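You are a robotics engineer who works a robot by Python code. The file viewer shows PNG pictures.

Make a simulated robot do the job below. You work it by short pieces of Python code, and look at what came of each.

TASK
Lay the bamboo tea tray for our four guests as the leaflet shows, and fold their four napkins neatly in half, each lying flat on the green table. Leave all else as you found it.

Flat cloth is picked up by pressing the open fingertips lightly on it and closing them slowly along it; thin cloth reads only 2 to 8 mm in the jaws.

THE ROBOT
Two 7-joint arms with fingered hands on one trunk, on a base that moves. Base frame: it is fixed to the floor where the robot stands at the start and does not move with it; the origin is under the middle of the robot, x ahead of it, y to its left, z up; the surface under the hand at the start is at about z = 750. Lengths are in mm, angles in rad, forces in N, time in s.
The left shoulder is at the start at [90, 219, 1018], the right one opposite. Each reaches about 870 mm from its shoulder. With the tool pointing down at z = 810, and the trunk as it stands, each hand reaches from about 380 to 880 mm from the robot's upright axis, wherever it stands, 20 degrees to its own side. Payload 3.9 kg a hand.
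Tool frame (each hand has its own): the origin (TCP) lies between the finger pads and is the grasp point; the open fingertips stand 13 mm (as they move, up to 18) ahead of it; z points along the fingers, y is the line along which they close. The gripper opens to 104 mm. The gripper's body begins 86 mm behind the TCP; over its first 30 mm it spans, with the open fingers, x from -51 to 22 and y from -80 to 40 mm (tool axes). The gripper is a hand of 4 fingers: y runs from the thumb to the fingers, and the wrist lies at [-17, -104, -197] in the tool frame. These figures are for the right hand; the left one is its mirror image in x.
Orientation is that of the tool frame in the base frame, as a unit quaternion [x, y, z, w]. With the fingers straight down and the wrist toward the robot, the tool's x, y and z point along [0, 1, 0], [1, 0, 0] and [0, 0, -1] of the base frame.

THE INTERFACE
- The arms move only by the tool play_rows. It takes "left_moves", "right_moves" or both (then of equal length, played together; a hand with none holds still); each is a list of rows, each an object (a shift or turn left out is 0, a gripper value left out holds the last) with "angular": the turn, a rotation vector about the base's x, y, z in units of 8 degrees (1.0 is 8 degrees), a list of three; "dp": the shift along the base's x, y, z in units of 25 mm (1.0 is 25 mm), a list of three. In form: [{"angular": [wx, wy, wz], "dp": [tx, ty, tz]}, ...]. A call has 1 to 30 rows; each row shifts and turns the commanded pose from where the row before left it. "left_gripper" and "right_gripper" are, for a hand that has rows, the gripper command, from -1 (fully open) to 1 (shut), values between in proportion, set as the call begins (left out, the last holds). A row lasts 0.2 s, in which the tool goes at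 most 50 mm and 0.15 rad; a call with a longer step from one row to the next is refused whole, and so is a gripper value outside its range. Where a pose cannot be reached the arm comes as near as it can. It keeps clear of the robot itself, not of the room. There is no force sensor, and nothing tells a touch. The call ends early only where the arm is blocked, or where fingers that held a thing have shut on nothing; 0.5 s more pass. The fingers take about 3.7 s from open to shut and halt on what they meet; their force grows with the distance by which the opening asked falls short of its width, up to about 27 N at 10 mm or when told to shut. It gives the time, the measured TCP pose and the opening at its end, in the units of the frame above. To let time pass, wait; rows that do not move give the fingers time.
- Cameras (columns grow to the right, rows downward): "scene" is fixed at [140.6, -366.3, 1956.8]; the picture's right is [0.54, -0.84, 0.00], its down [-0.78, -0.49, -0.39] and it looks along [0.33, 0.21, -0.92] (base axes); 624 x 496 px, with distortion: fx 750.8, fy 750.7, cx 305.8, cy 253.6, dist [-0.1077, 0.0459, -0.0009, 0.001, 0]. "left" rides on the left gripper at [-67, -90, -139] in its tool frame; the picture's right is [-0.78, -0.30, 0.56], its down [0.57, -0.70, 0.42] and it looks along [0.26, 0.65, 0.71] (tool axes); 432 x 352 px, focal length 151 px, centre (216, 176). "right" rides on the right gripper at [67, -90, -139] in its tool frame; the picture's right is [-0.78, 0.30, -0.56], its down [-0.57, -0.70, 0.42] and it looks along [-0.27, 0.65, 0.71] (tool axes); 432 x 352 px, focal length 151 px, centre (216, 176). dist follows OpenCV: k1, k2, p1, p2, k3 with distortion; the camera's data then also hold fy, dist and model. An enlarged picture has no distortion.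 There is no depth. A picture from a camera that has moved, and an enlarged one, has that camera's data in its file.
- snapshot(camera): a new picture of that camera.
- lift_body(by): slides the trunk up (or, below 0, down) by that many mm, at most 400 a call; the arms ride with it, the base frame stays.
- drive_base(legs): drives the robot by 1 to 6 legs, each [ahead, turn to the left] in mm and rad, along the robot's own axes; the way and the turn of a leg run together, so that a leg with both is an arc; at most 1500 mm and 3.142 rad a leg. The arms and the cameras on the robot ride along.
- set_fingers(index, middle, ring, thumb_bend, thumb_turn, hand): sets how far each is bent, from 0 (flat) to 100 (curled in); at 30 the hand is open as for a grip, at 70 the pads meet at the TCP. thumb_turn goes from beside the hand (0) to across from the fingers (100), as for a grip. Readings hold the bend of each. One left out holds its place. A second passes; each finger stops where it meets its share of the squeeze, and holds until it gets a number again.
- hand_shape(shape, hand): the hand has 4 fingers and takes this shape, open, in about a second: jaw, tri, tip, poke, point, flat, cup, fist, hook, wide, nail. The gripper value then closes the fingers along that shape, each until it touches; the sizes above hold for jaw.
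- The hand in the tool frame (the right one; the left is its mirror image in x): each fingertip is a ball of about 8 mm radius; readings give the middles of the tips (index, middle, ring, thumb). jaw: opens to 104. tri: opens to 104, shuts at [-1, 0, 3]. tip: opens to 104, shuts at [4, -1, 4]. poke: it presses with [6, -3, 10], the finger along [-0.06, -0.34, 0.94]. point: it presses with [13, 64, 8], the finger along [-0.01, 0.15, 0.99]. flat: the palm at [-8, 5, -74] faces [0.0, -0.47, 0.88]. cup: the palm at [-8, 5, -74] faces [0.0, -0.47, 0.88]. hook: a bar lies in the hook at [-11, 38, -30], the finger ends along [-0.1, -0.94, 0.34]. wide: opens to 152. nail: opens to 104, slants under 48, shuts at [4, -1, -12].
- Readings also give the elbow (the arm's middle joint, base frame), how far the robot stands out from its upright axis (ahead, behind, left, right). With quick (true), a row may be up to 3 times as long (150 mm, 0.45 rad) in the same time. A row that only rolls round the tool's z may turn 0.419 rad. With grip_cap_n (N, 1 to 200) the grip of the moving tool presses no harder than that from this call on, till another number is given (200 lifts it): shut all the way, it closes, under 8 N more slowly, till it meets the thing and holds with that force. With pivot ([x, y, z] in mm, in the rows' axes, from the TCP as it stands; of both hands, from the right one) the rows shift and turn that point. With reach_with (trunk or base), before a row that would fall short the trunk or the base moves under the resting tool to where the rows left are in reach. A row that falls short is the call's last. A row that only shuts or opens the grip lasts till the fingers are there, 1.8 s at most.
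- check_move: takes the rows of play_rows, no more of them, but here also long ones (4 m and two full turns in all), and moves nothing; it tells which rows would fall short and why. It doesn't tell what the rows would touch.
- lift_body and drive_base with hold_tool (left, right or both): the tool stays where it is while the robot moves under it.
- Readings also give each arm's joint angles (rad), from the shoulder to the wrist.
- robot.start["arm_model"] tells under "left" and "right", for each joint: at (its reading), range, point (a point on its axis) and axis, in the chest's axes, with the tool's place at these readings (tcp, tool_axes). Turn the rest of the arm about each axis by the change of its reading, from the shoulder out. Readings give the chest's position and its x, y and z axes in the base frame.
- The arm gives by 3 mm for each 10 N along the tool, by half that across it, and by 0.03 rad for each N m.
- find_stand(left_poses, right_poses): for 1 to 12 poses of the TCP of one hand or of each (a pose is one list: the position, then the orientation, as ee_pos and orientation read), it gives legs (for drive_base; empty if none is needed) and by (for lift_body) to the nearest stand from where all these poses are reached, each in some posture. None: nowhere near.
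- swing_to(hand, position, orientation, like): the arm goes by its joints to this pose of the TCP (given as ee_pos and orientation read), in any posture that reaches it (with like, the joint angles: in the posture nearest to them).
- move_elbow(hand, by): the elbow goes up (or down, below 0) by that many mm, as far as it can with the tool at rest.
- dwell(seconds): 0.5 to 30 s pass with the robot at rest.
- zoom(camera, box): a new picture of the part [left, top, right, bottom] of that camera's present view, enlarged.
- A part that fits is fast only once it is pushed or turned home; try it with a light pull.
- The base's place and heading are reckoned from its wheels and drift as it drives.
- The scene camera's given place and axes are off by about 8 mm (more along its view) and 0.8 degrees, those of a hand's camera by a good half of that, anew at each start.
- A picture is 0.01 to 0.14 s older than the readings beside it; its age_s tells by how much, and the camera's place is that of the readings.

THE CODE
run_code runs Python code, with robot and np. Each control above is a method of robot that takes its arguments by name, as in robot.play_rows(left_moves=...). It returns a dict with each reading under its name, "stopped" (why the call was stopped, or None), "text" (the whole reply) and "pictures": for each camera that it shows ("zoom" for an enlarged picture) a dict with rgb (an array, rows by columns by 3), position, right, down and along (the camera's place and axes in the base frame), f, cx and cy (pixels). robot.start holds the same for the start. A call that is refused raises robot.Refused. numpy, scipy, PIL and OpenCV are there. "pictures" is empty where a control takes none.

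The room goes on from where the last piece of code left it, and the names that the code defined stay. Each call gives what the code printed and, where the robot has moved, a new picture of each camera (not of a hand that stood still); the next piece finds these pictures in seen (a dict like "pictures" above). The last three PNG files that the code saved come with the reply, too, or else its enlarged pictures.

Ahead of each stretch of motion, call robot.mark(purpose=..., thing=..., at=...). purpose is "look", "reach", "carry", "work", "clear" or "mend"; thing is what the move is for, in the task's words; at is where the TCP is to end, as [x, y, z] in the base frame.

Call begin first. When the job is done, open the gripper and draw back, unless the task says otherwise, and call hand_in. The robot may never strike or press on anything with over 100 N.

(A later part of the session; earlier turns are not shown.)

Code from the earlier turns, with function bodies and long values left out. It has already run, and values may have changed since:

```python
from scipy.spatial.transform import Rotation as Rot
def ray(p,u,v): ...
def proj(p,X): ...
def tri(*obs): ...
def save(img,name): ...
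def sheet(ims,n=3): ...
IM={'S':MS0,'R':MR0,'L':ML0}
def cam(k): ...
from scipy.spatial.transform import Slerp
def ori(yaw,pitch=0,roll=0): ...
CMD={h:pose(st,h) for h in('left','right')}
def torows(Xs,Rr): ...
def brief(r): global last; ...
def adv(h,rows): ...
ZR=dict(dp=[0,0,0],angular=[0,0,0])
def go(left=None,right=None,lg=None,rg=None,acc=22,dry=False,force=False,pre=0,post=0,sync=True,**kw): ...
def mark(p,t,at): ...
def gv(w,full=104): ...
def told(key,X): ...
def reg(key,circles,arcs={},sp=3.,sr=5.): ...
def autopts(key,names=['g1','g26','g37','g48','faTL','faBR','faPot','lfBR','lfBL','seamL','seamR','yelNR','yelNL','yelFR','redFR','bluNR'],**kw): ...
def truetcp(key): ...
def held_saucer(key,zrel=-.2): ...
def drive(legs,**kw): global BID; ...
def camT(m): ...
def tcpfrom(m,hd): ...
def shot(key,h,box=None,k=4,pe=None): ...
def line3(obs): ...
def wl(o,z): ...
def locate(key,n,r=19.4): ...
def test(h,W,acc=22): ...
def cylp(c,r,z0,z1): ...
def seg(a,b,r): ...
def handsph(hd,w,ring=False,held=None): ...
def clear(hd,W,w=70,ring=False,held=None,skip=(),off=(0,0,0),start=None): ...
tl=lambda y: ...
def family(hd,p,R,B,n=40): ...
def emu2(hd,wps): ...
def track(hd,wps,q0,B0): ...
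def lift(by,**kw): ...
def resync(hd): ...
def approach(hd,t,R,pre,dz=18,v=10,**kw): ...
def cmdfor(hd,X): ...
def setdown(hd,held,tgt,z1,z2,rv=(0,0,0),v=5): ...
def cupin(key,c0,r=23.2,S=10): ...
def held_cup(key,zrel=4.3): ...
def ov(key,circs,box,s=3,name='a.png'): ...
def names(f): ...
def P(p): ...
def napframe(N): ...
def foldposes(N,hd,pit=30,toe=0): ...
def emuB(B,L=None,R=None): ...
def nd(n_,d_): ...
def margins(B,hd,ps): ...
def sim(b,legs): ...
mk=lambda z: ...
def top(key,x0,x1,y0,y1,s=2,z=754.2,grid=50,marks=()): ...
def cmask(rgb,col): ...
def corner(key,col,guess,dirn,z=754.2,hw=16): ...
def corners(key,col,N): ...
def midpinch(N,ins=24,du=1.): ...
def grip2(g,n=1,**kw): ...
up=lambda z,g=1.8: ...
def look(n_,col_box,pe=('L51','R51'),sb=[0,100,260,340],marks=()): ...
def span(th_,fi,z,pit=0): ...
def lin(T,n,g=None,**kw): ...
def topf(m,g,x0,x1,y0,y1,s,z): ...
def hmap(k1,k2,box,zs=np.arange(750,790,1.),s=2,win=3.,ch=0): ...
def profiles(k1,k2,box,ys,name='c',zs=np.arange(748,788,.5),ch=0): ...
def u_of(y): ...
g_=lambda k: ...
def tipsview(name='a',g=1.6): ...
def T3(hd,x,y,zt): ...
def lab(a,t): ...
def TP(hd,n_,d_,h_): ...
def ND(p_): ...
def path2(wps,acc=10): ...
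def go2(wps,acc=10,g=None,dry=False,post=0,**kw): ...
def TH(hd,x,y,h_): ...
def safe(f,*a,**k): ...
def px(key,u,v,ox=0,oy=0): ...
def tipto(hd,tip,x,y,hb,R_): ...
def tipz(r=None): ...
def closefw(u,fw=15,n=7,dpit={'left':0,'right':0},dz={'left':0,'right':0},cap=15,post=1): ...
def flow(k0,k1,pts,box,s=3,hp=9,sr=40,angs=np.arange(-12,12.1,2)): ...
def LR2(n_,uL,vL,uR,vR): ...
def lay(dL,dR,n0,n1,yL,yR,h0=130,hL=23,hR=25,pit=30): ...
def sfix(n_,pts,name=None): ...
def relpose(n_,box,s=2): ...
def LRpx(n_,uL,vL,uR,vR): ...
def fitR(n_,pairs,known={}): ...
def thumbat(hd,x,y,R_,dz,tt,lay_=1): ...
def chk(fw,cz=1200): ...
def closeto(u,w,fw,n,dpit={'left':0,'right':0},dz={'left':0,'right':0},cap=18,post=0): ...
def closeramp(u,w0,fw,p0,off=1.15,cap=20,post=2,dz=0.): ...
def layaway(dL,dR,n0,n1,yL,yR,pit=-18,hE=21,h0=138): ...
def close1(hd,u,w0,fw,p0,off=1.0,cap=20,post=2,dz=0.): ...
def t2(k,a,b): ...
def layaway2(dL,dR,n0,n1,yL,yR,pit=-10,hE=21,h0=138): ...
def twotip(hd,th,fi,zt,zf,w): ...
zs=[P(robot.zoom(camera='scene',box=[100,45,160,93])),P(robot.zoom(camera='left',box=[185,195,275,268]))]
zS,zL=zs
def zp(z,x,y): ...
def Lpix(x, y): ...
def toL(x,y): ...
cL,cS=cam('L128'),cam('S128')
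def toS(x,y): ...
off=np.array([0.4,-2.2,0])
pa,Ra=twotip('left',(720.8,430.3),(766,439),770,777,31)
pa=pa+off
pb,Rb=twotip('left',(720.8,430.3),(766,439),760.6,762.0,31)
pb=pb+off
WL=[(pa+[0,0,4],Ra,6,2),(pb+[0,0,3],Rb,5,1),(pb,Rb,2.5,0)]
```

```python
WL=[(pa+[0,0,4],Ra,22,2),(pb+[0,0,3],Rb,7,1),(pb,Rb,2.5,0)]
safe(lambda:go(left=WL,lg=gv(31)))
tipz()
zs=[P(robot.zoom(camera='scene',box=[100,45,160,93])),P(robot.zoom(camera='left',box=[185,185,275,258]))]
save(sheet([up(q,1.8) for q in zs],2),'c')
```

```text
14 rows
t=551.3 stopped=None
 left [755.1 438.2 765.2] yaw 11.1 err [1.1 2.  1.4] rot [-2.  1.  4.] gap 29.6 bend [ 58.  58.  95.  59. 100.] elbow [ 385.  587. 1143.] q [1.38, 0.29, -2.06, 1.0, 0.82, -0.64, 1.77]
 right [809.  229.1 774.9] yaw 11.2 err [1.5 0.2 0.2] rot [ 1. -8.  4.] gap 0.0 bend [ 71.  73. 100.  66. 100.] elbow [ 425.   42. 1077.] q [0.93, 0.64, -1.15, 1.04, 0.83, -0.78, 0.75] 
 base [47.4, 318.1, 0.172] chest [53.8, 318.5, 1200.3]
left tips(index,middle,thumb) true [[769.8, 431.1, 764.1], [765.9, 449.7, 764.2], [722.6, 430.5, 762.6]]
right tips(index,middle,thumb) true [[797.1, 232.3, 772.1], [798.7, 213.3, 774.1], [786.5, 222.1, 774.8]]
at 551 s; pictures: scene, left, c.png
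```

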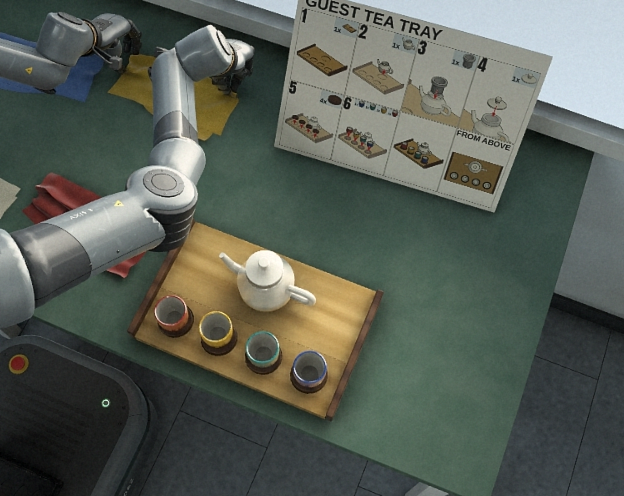

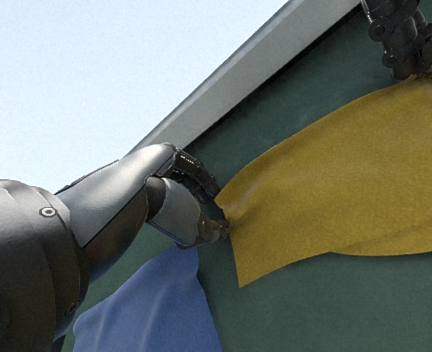

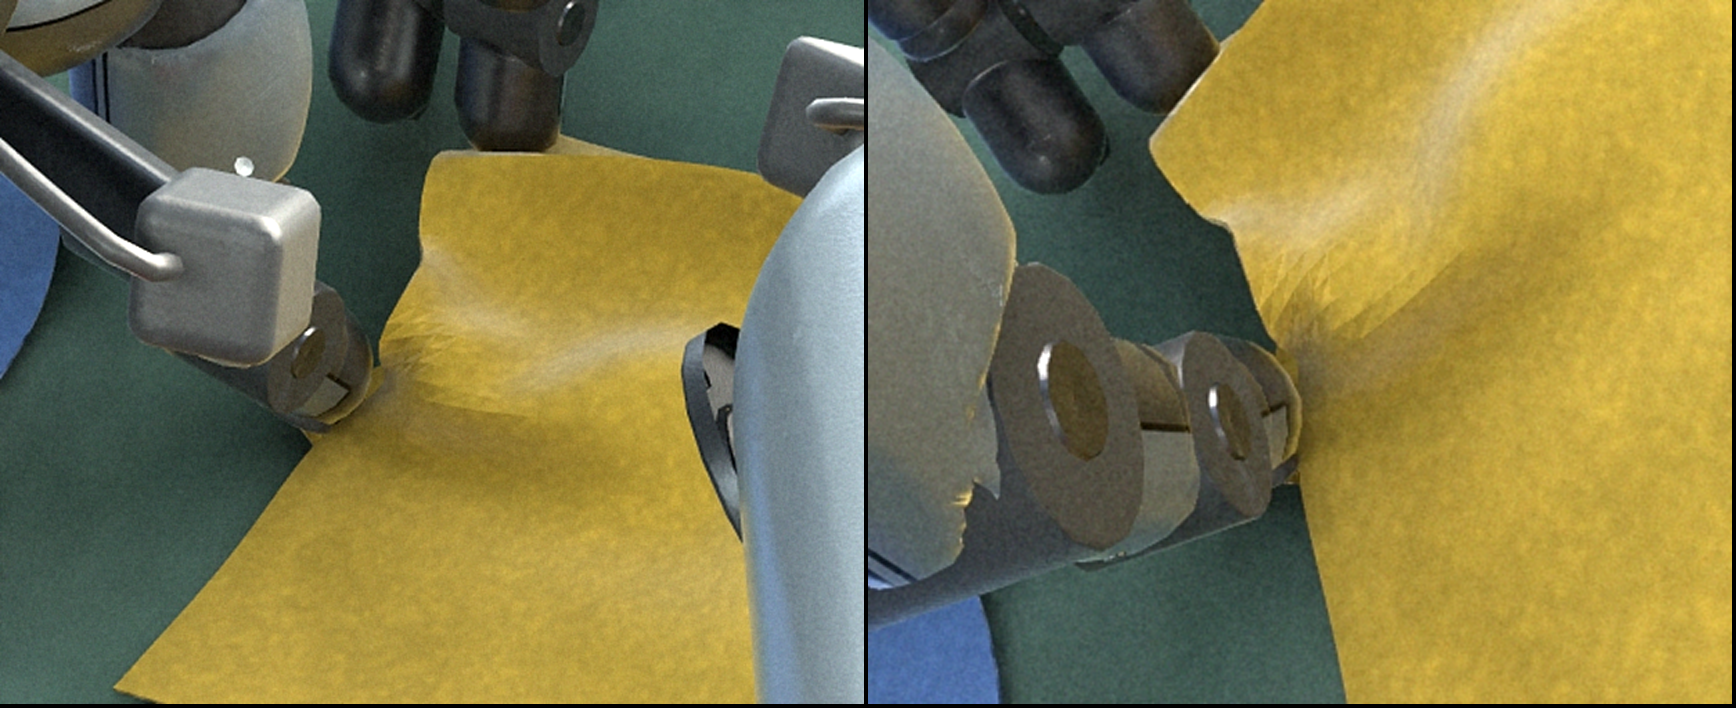

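```python
pc,Rc=twotip('left',(693,431.5),(766,439),760.9,765.5,58);pc=pc+np.array([-0.5,-2.2,0])
mark('mend','yellow napkin',pc.tolist())
safe(lin,{'left':(pc,Rc)},6,gv(58))
tipz()
zs=[P(robot.zoom(camera='scene',box=[95,45,165,101])),P(robot.zoom(camera='left',box=[185,170,305,268]))]
save(sheet([up(q,1.8) for q in zs],2),'c')
look(129,(620,840,170,480),pe=('L92','R92'),sb=[50,20,290,210])
```

```text
t=553.0 stopped=None
 left [739.5 438.7 765.7] yaw 5.9 err [0.6 2.  0. ] rot [-3. -3.  1.] gap 34.6 bend [ 60.  59.  98.  57. 100.] elbow [ 382.  612. 1151.] q [1.38, 0.38, -2.06, 1.14, 0.64, -0.61, 1.84]
 right [809.2 229.4 774.6] yaw 11.2 err [ 1.7  0.5 -0.1] rot [ 0. -5.  4.] gap 0.0 bend [ 71.  73. 100.  66. 100.] elbow [ 425.   43. 1077.] q [0.93, 0.64, -1.15, 1.04, 0.83, -0.78, 0.75] 
 base [47.4, 318.1, 0.172] chest [54.2, 318.7, 1200.3]
left [[-9.4, 22.6, 2.4], [10.9, 22.0, 3.2], [29.4, -7.1, -59.2], [-1.5, -22.2, 2.4]]
left tips(index,middle,thumb) true [[753.5, 428.1, 767.0], [750.8, 448.2, 766.0], [708.2, 431.3, 763.2]]
right tips(index,middle,thumb) true [[797.3, 232.6, 771.8], [798.9, 213.6, 773.8], [786.6, 222.4, 774.5]]
at 554 s; pictures: scene, left, c.png, a.png, b.png
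```

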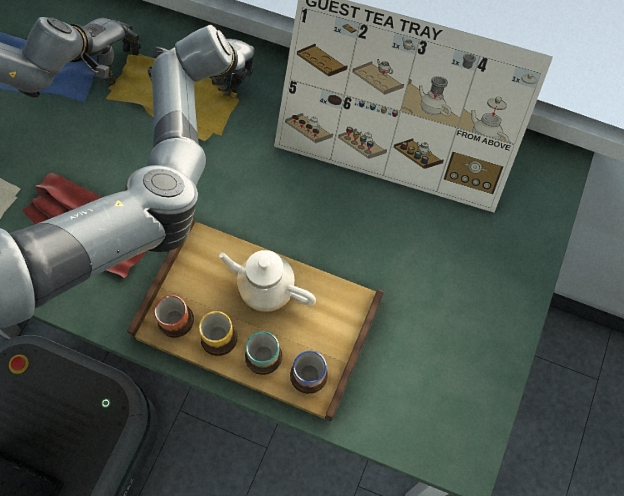

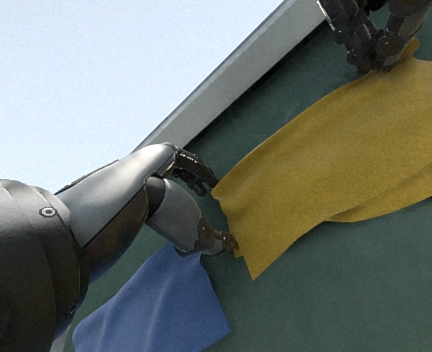

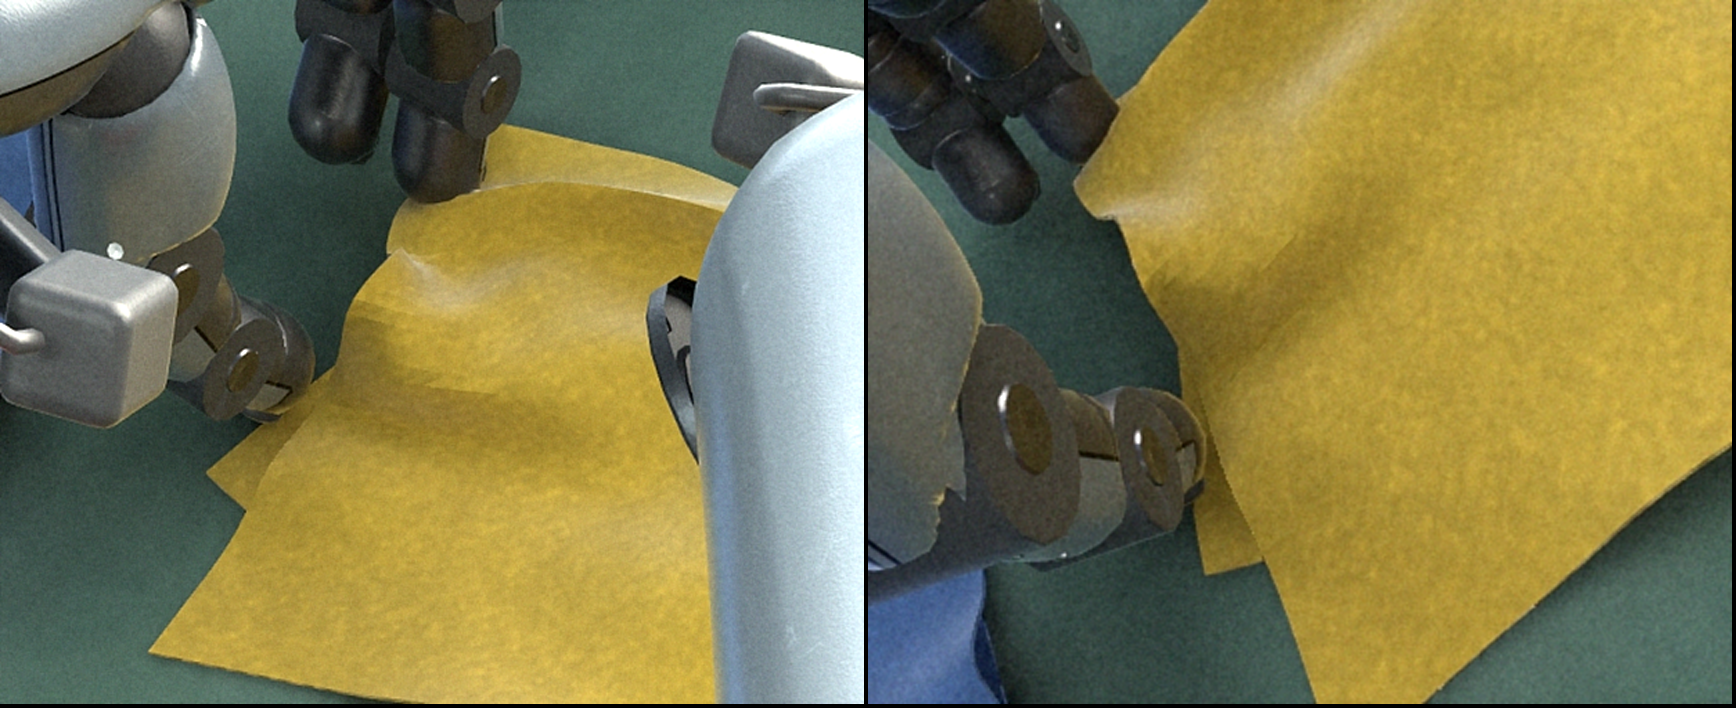

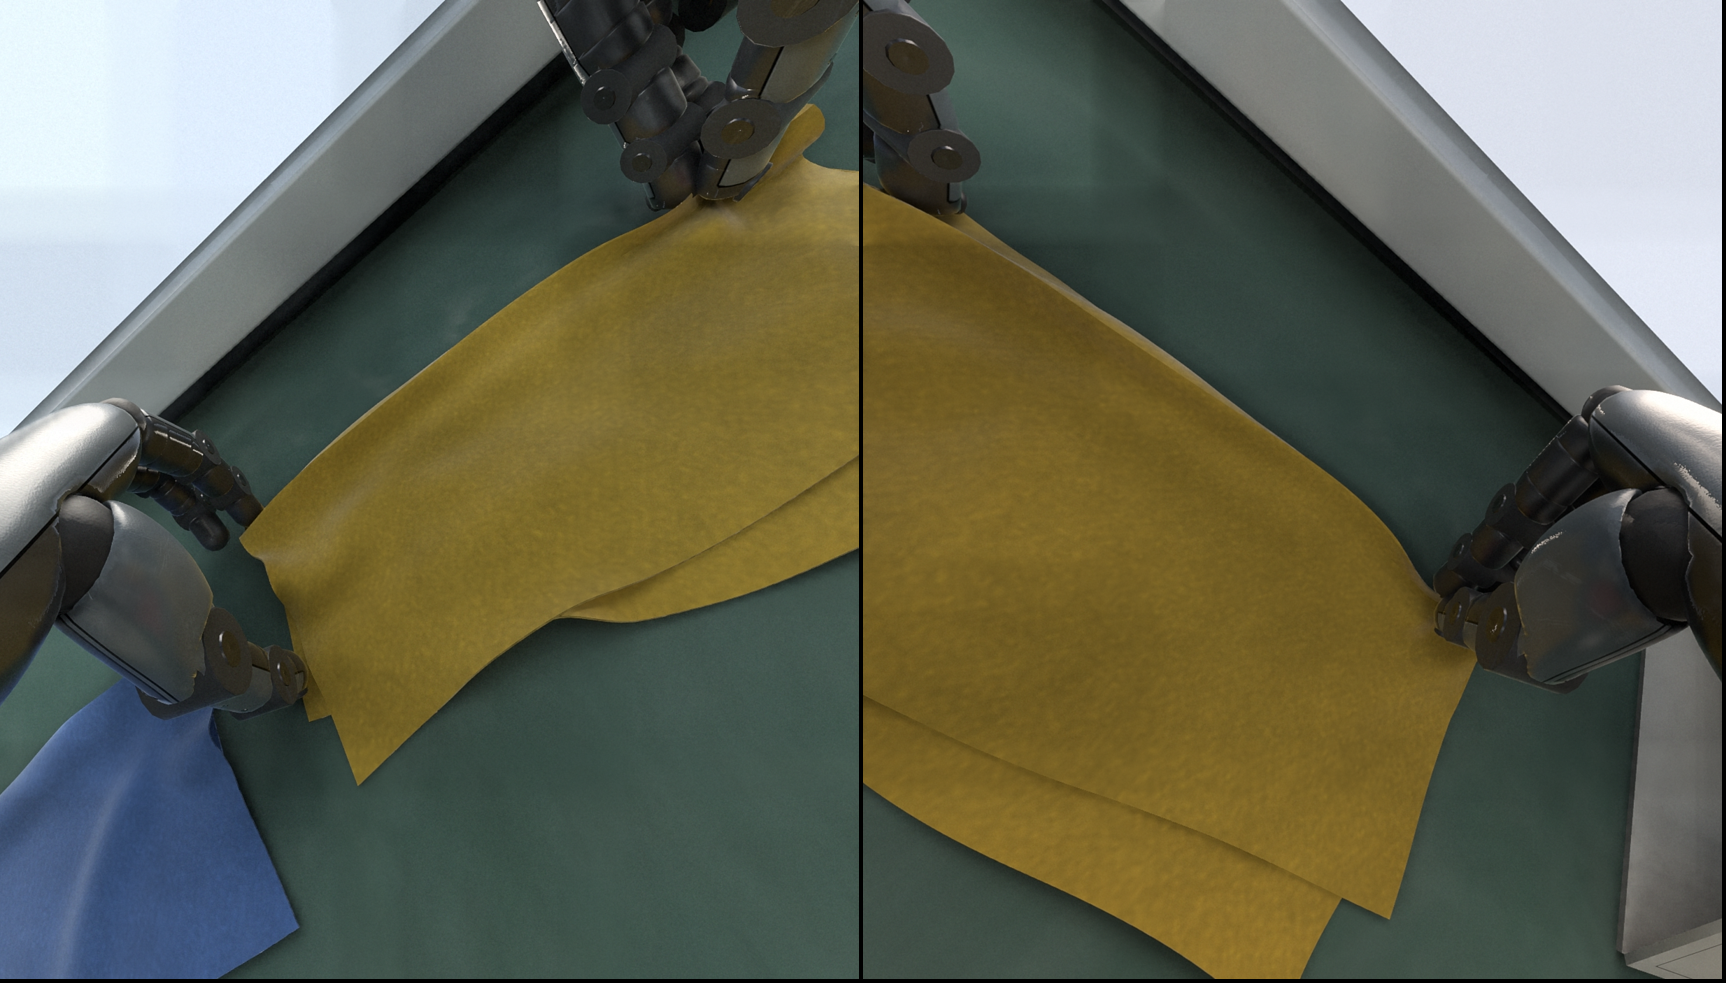

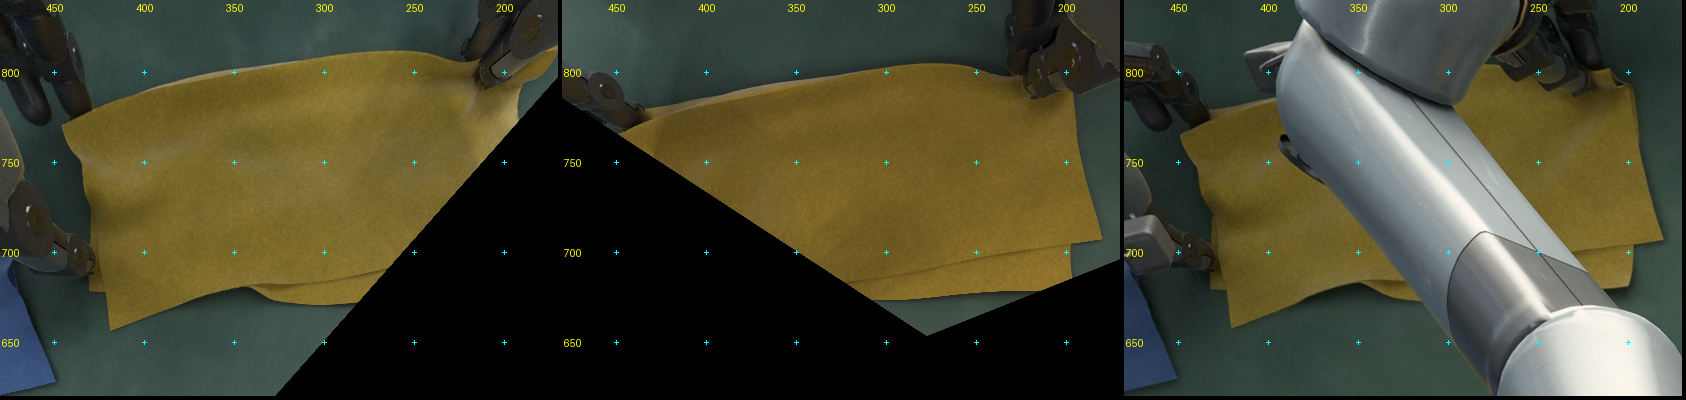

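```python
r=robot.snapshot(camera='left');print([k for k in r.keys()])
r=robot.dwell(seconds=0.5);brief(r);print(r['left_fingertips']);tipz(r)
zS=P(robot.zoom(camera='scene',box=[95,45,165,101]));zL=P(robot.zoom(camera='left',box=[185,170,305,268]))
look(130,(620,840,300,480),pe=('L92','R92'),sb=[50,20,290,210])
save(sheet([up(q,1.8) for q in (zS,zL)],2),'a')
save(sheet([top(k,640,800,330,460,5,z=755.2,grid=10) for k in('L130','S130')],2),'b')
```

```text
['stopped', 'text', 'taken', 'pictures']
t=554.5 stopped=None
 left [739.9 438.5 766.8] yaw 5.9 err [1.  1.8 1.1] rot [-3. -3.  1.] gap 58.4 bend [ 48.  48.  95.  47. 100.] elbow [ 382.  612. 1151.] q [1.39, 0.38, -2.06, 1.14, 0.65, -0.61, 1.84]
 right [809.1 229.2 774.7] yaw 11.2 err [ 1.6  0.3 -0. ] rot [ 2. -6.  4.] gap 0.0 bend [ 71.  73. 100.  66. 100.] elbow [ 425.   42. 1077.] q [0.93, 0.64, -1.15, 1.04, 0.83, -0.78, 0.75] 
 base [47.4, 318.1, 0.172] chest [54.0, 318.5, 1200.3]
[[-10.0, 36.7, 4.0], [11.4, 36.5, 3.8], [30.1, -6.8, -53.6], [-0.4, -37.8, 2.4]]
left tips(index,middle,thumb) true [[768.0, 428.8, 767.6], [765.6, 450.0, 767.8], [693.1, 430.6, 763.0]]
right tips(index,middle,thumb) true [[797.2, 232.4, 771.9], [798.8, 213.4, 773.9], [786.6, 222.2, 774.6]]
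at 555 s; pictures: scene, a.png, b.png
```

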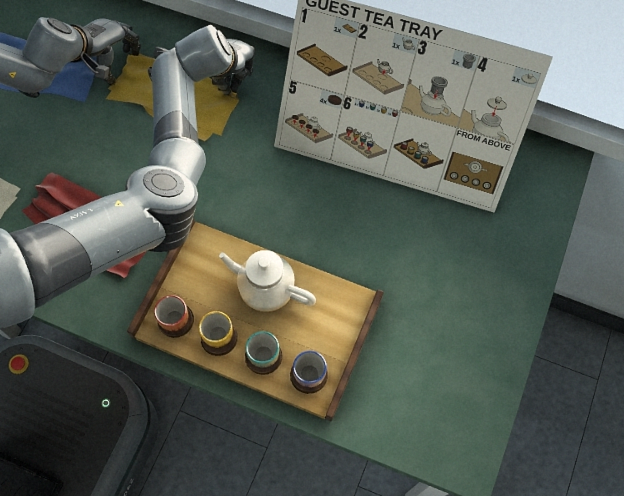

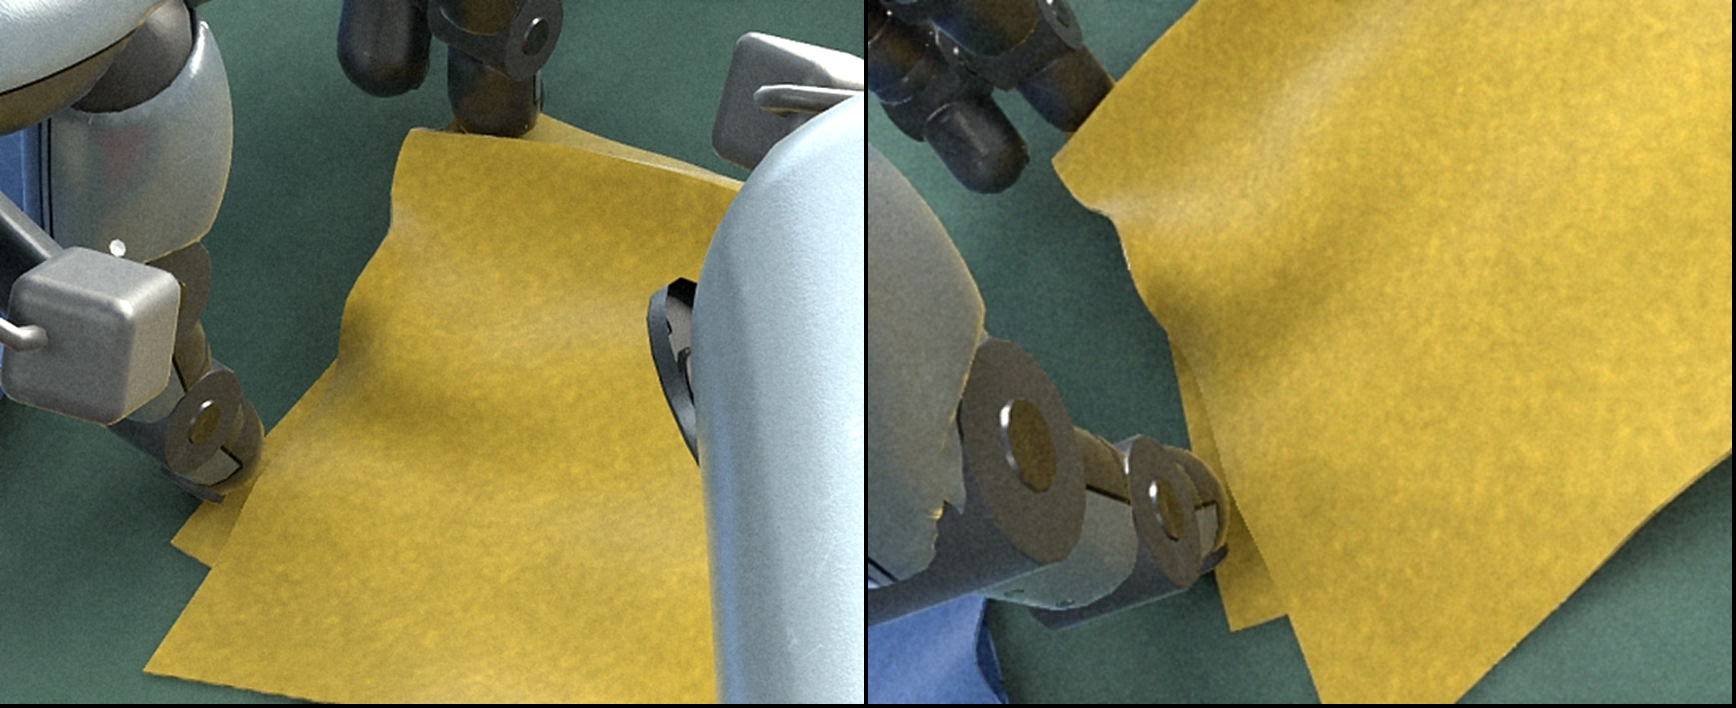

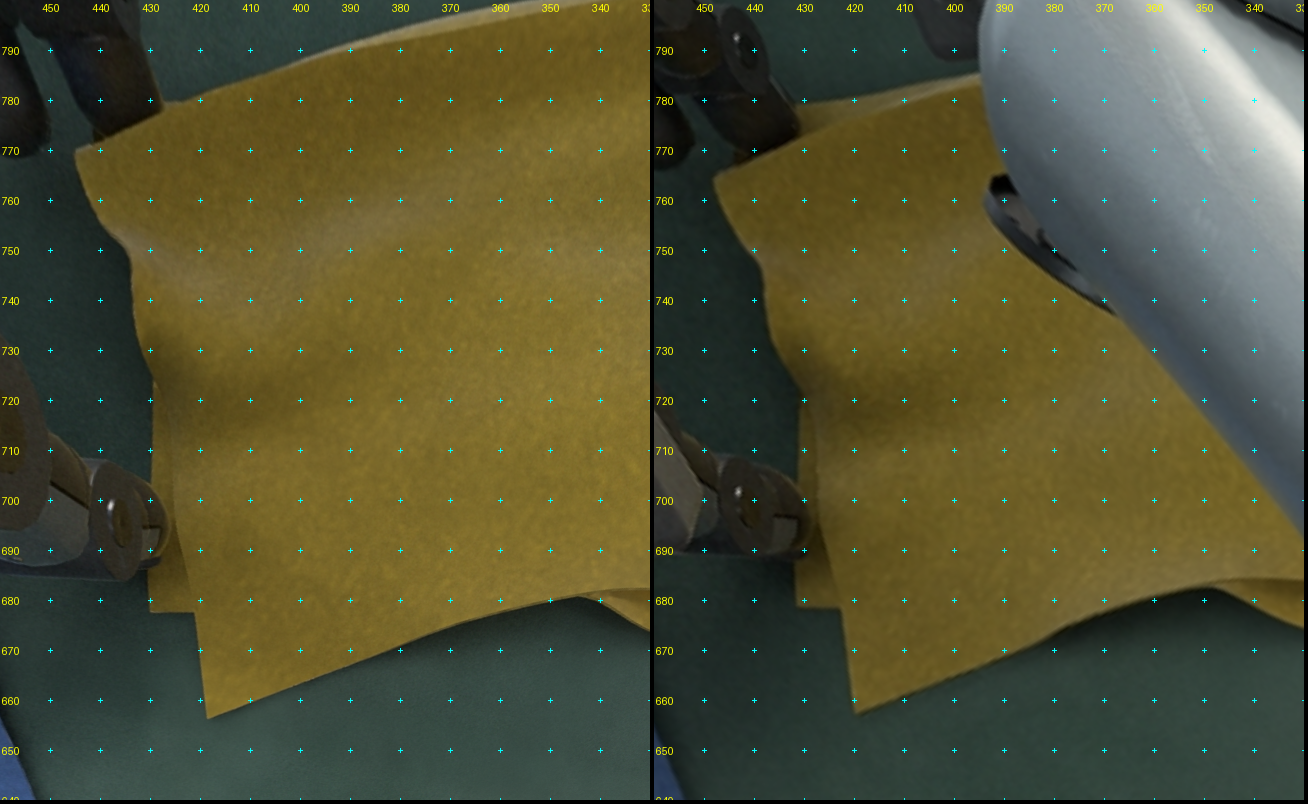

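```python
off=np.array([-0.8,-1.9,0])
p1,R1=twotip('left',(693.1,430.6),(767,439),760.9,761.9,58);p1=p1+off
safe(lin,{'left':(p1,R1)},2);tipz()
p2,R2=twotip('left',(660,429.5),(767,439),760.9,761.9,91);p2=p2+off
p3,R3=twotip('left',(657,429.5),(776,439),761.1,767,104);p3=p3+off
X=[p1+(p2-p1)*i/6 for i in range(7)]+[p2+(p3-p2)*i/3 for i in(1,2,3)]
RR=list(Slerp([0,1],Rot.concatenate([R1,R2]))(np.linspace(0,1,7)))+list(Slerp([0,1],Rot.concatenate([R2,R3]))([1/3,2/3,1]))
rows=torows(np.array(X),Rot.concatenate(RR))+[ZR]*2
mark('mend','yellow napkin',p3.tolist())
r=robot.play_rows(left_moves=rows,left_gripper=-1.);CMD['left']=adv('left',rows);brief(r);tipz(r)
if r['stopped']: print(r['text']);resync('left')
zS=P(robot.zoom(camera='scene',box=[90,45,170,109]));zL=P(robot.zoom(camera='left',box=[185,160,325,274]))
look(131,(620,840,170,480),pe=('L92','R92'),sb=[50,20,290,210])
save(sheet([up(q,1.8) for q in (zS,zL)],2),'c')
```

```text
t=555.8 stopped=None
 left [739.4 438.3 764.7] yaw 6.6 err [0.5 1.8 0.8] rot [1. 1. 3.] gap 60.3 bend [ 48.  48.  95.  45. 100.] elbow [ 384.  604. 1154.] q [1.4, 0.35, -2.06, 1.11, 0.79, -0.61, 1.74]
 right [809.1 229.1 774.7] yaw 11.2 err [ 1.6  0.2 -0. ] rot [ 2. -6.  4.] gap 0.0 bend [ 71.  73. 100.  66. 100.] elbow [ 425.   42. 1077.] q [0.93, 0.64, -1.15, 1.04, 0.83, -0.78, 0.75] 
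 base [47.4, 318.1, 0.172] chest [54.0, 318.4, 1200.3]
left [[-10.0, 36.7, 4.0], [11.4, 36.5, 3.8], [30.1, -6.8, -53.6], [-0.4, -37.8, 2.4]]
left tips(index,middle,thumb) true [[767.5, 429.0, 763.6], [764.8, 450.3, 763.8], [692.4, 429.9, 762.9]]
right tips(index,middle,thumb) true [[797.2, 232.3, 771.9], [798.8, 213.3, 773.9], [786.6, 222.1, 774.6]]
t=558.2 stopped=None
 left [726.4 437.7 765.1] yaw 4.9 err [ 0.7  1.7 -0.2] rot [-6.  2.  5.] gap 103.0 bend [31. 30. 95. 30. 98.] elbow [ 382.  620. 1158.] q [1.4, 0.41, -2.07, 1.2, 0.63, -0.61, 1.86]
 right [809.2 229.3 774.7] yaw 11.2 err [ 1.7  0.4 -0. ] rot [ 0. -5.  4.] gap 0.0 bend [ 71.  73. 100.  66. 100.] elbow [ 425.   42. 1077.] q [0.93, 0.64, -1.15, 1.04, 0.83, -0.78, 0.75] 
 base [47.4, 318.1, 0.172] chest [53.8, 318.6, 1200.3]
left tips(index,middle,thumb) true [[774.3, 426.8, 767.6], [776.7, 450.4, 767.0], [656.9, 429.4, 762.3]]
right tips(index,middle,thumb) true [[797.3, 232.5, 771.9], [798.9, 213.5, 773.9], [786.6, 222.3, 774.6]]
at 558 s; pictures: scene, left, a.png, b.png, c.png
```

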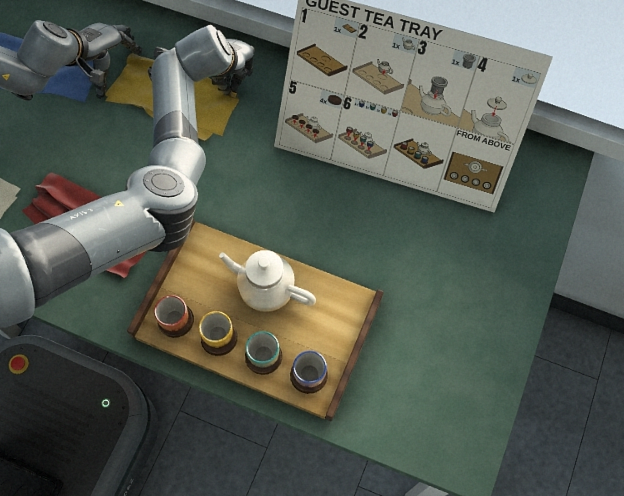

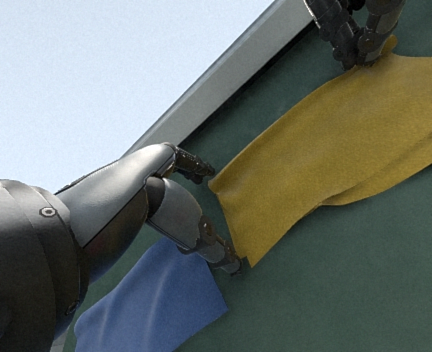

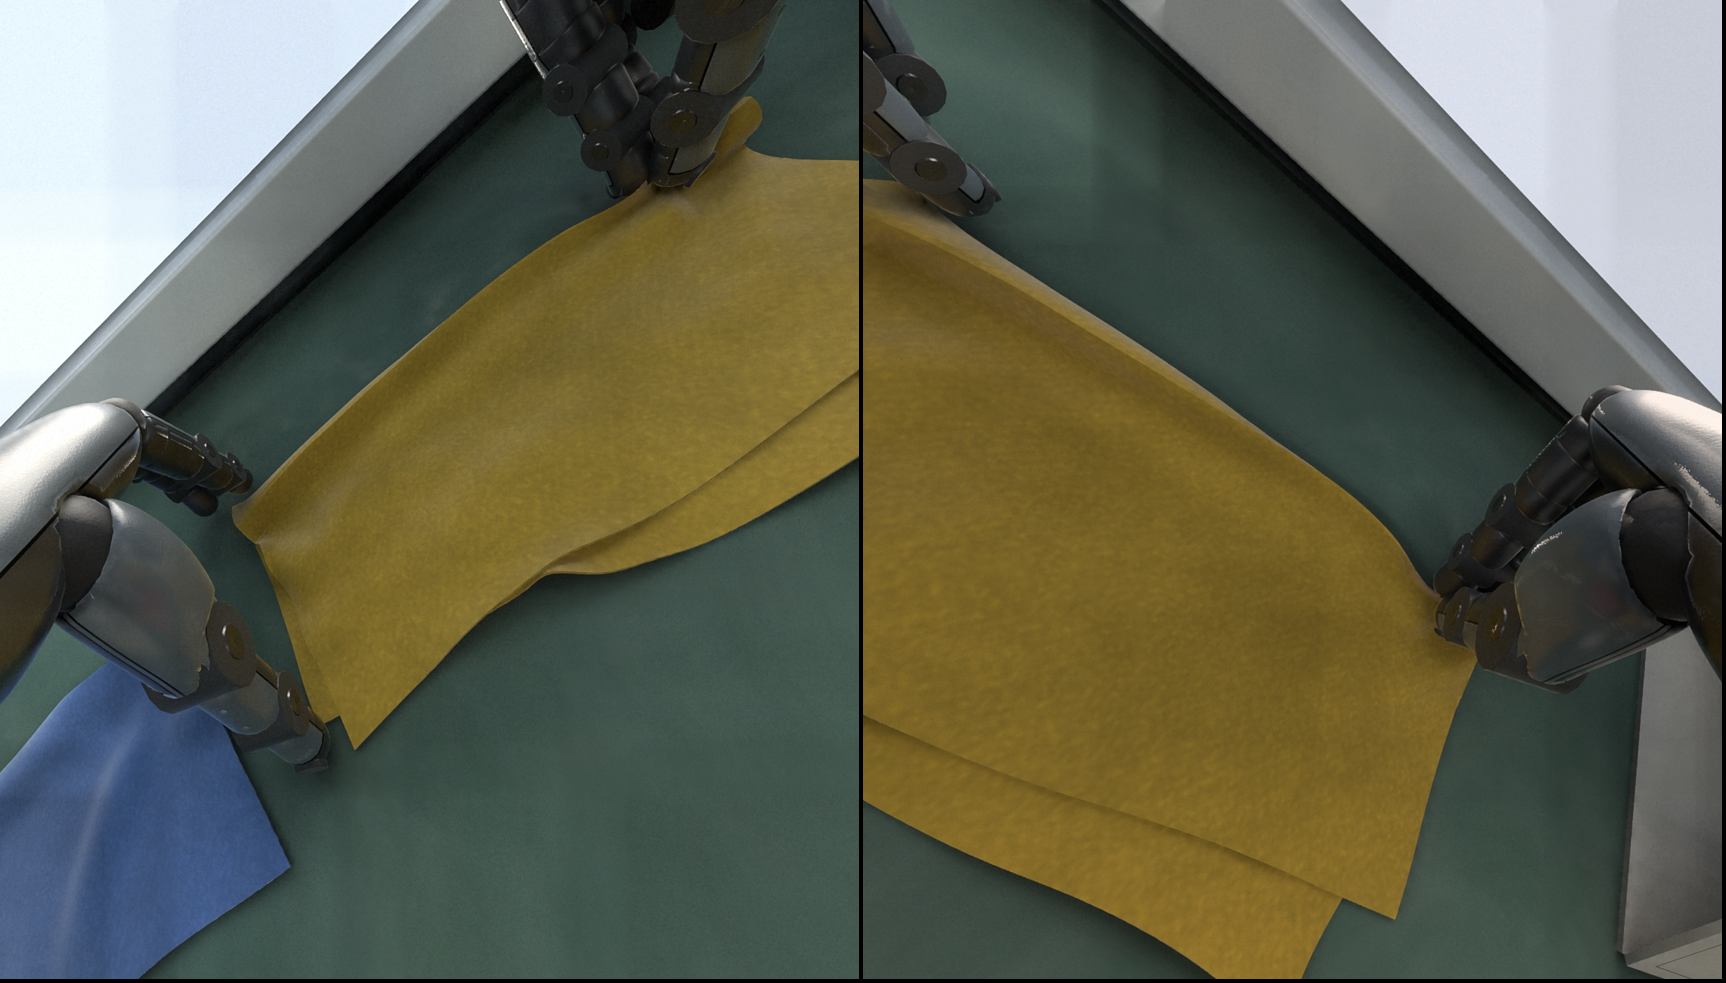

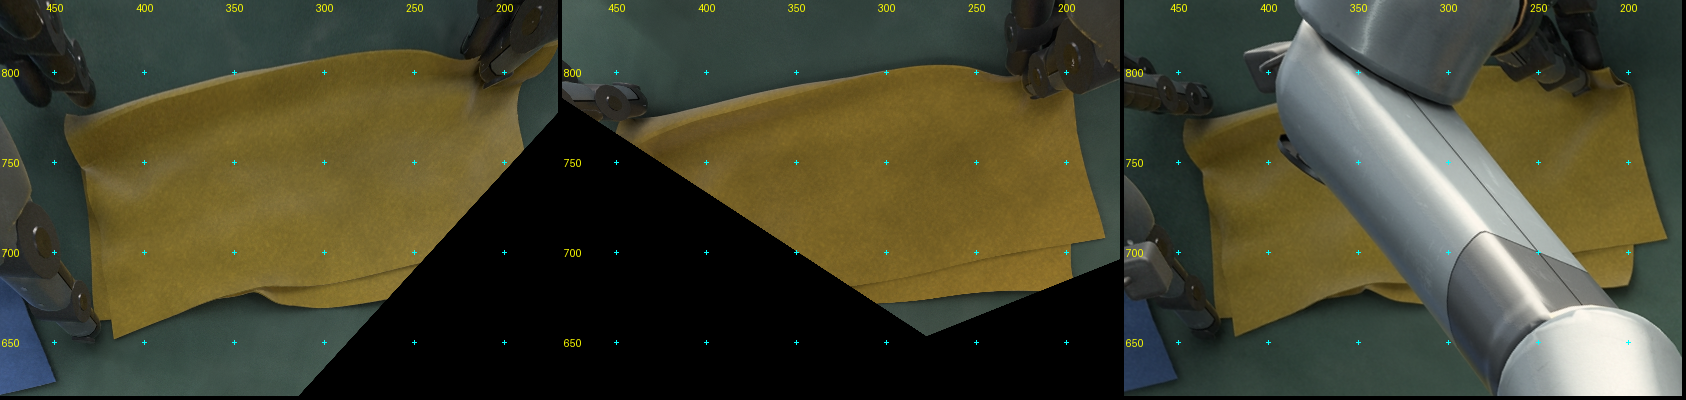

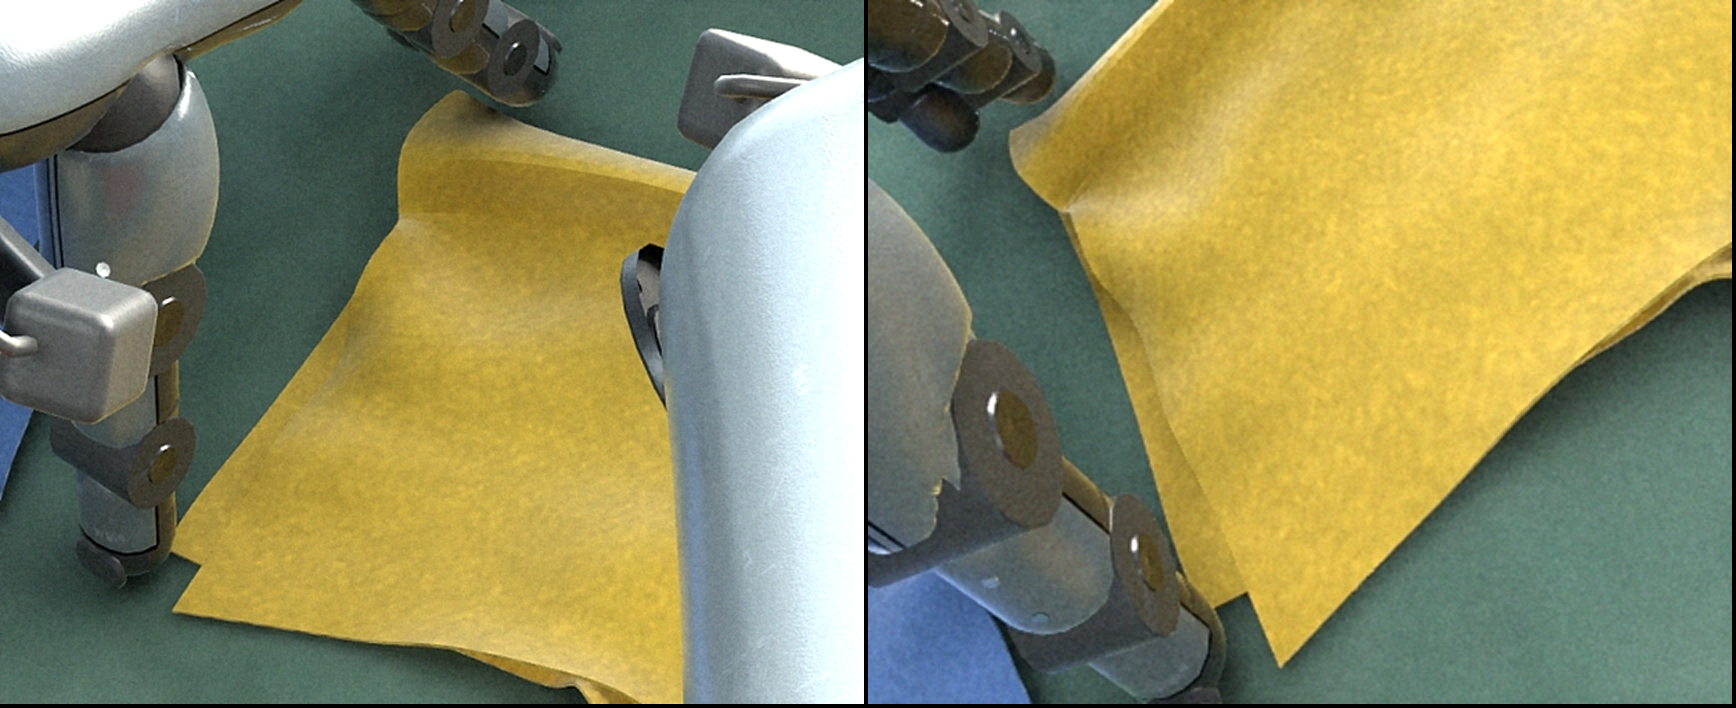

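```python
pR0=CMD['right'][0];pL0=CMD['left'][0]
ttR=np.array([0,-51,3.]);RR_=ori(8,13)
qR=thumbat('right',690,214,RR_,20,ttR,1)
WL=[(pL0+[0,0,14],ori(5,6),6,5),(pL0+[-22,6,52],ori(8,10),14,0)]
WR=[(pR0+[0,0,4],ori(11,-4),2.5,0),(pR0+[-4,0,27],ori(11,0),9,10),(qR,RR_,14,0)]
mark('clear','yellow napkin',qR.tolist())
safe(lambda:go(left=WL,right=WR,rg=gv(84),pre=3,post=1))
tipz()
look(132,(620,840,150,480),pe=('L92','R92'),sb=[50,20,290,210])
save(sheet([top(k,640,830,160,440,3,z=755.2,grid=20) for k in('L132','R132')],2),'c')
```

```text
15 rows
t=562.3 stopped=None
 left [704.3 443.8 817. ] yaw 8.1 err [ 0.6  1.8 -0.3] rot [-7.  1.  1.] gap 103.0 bend [31. 30. 95. 30. 98.] elbow [ 373.  660. 1187.] q [1.44, 0.58, -2.01, 1.5, 0.43, -0.82, 2.02]
 right [749.4 225.3 797.3] yaw 8.2 err [ 1.9  0.6 -0.6] rot [1. 2. 3.] gap 83.0 bend [38. 38. 95. 39. 99.] elbow [ 358.  -42. 1044.] q [0.59, 0.85, -1.04, 1.54, 0.11, -0.77, 1.3] 
 base [47.4, 318.1, 0.172] chest [54.2, 318.6, 1201.2]
left tips(index,middle,thumb) true [[752.1, 436.1, 825.5], [753.2, 459.8, 825.3], [635.9, 432.2, 807.9]]
right tips(index,middle,thumb) true [[786.1, 239.2, 804.7], [790.6, 217.9, 805.3], [692.4, 215.2, 783.9]]
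at 562 s; pictures: scene, right, left, a.png, b.png, c.png
```

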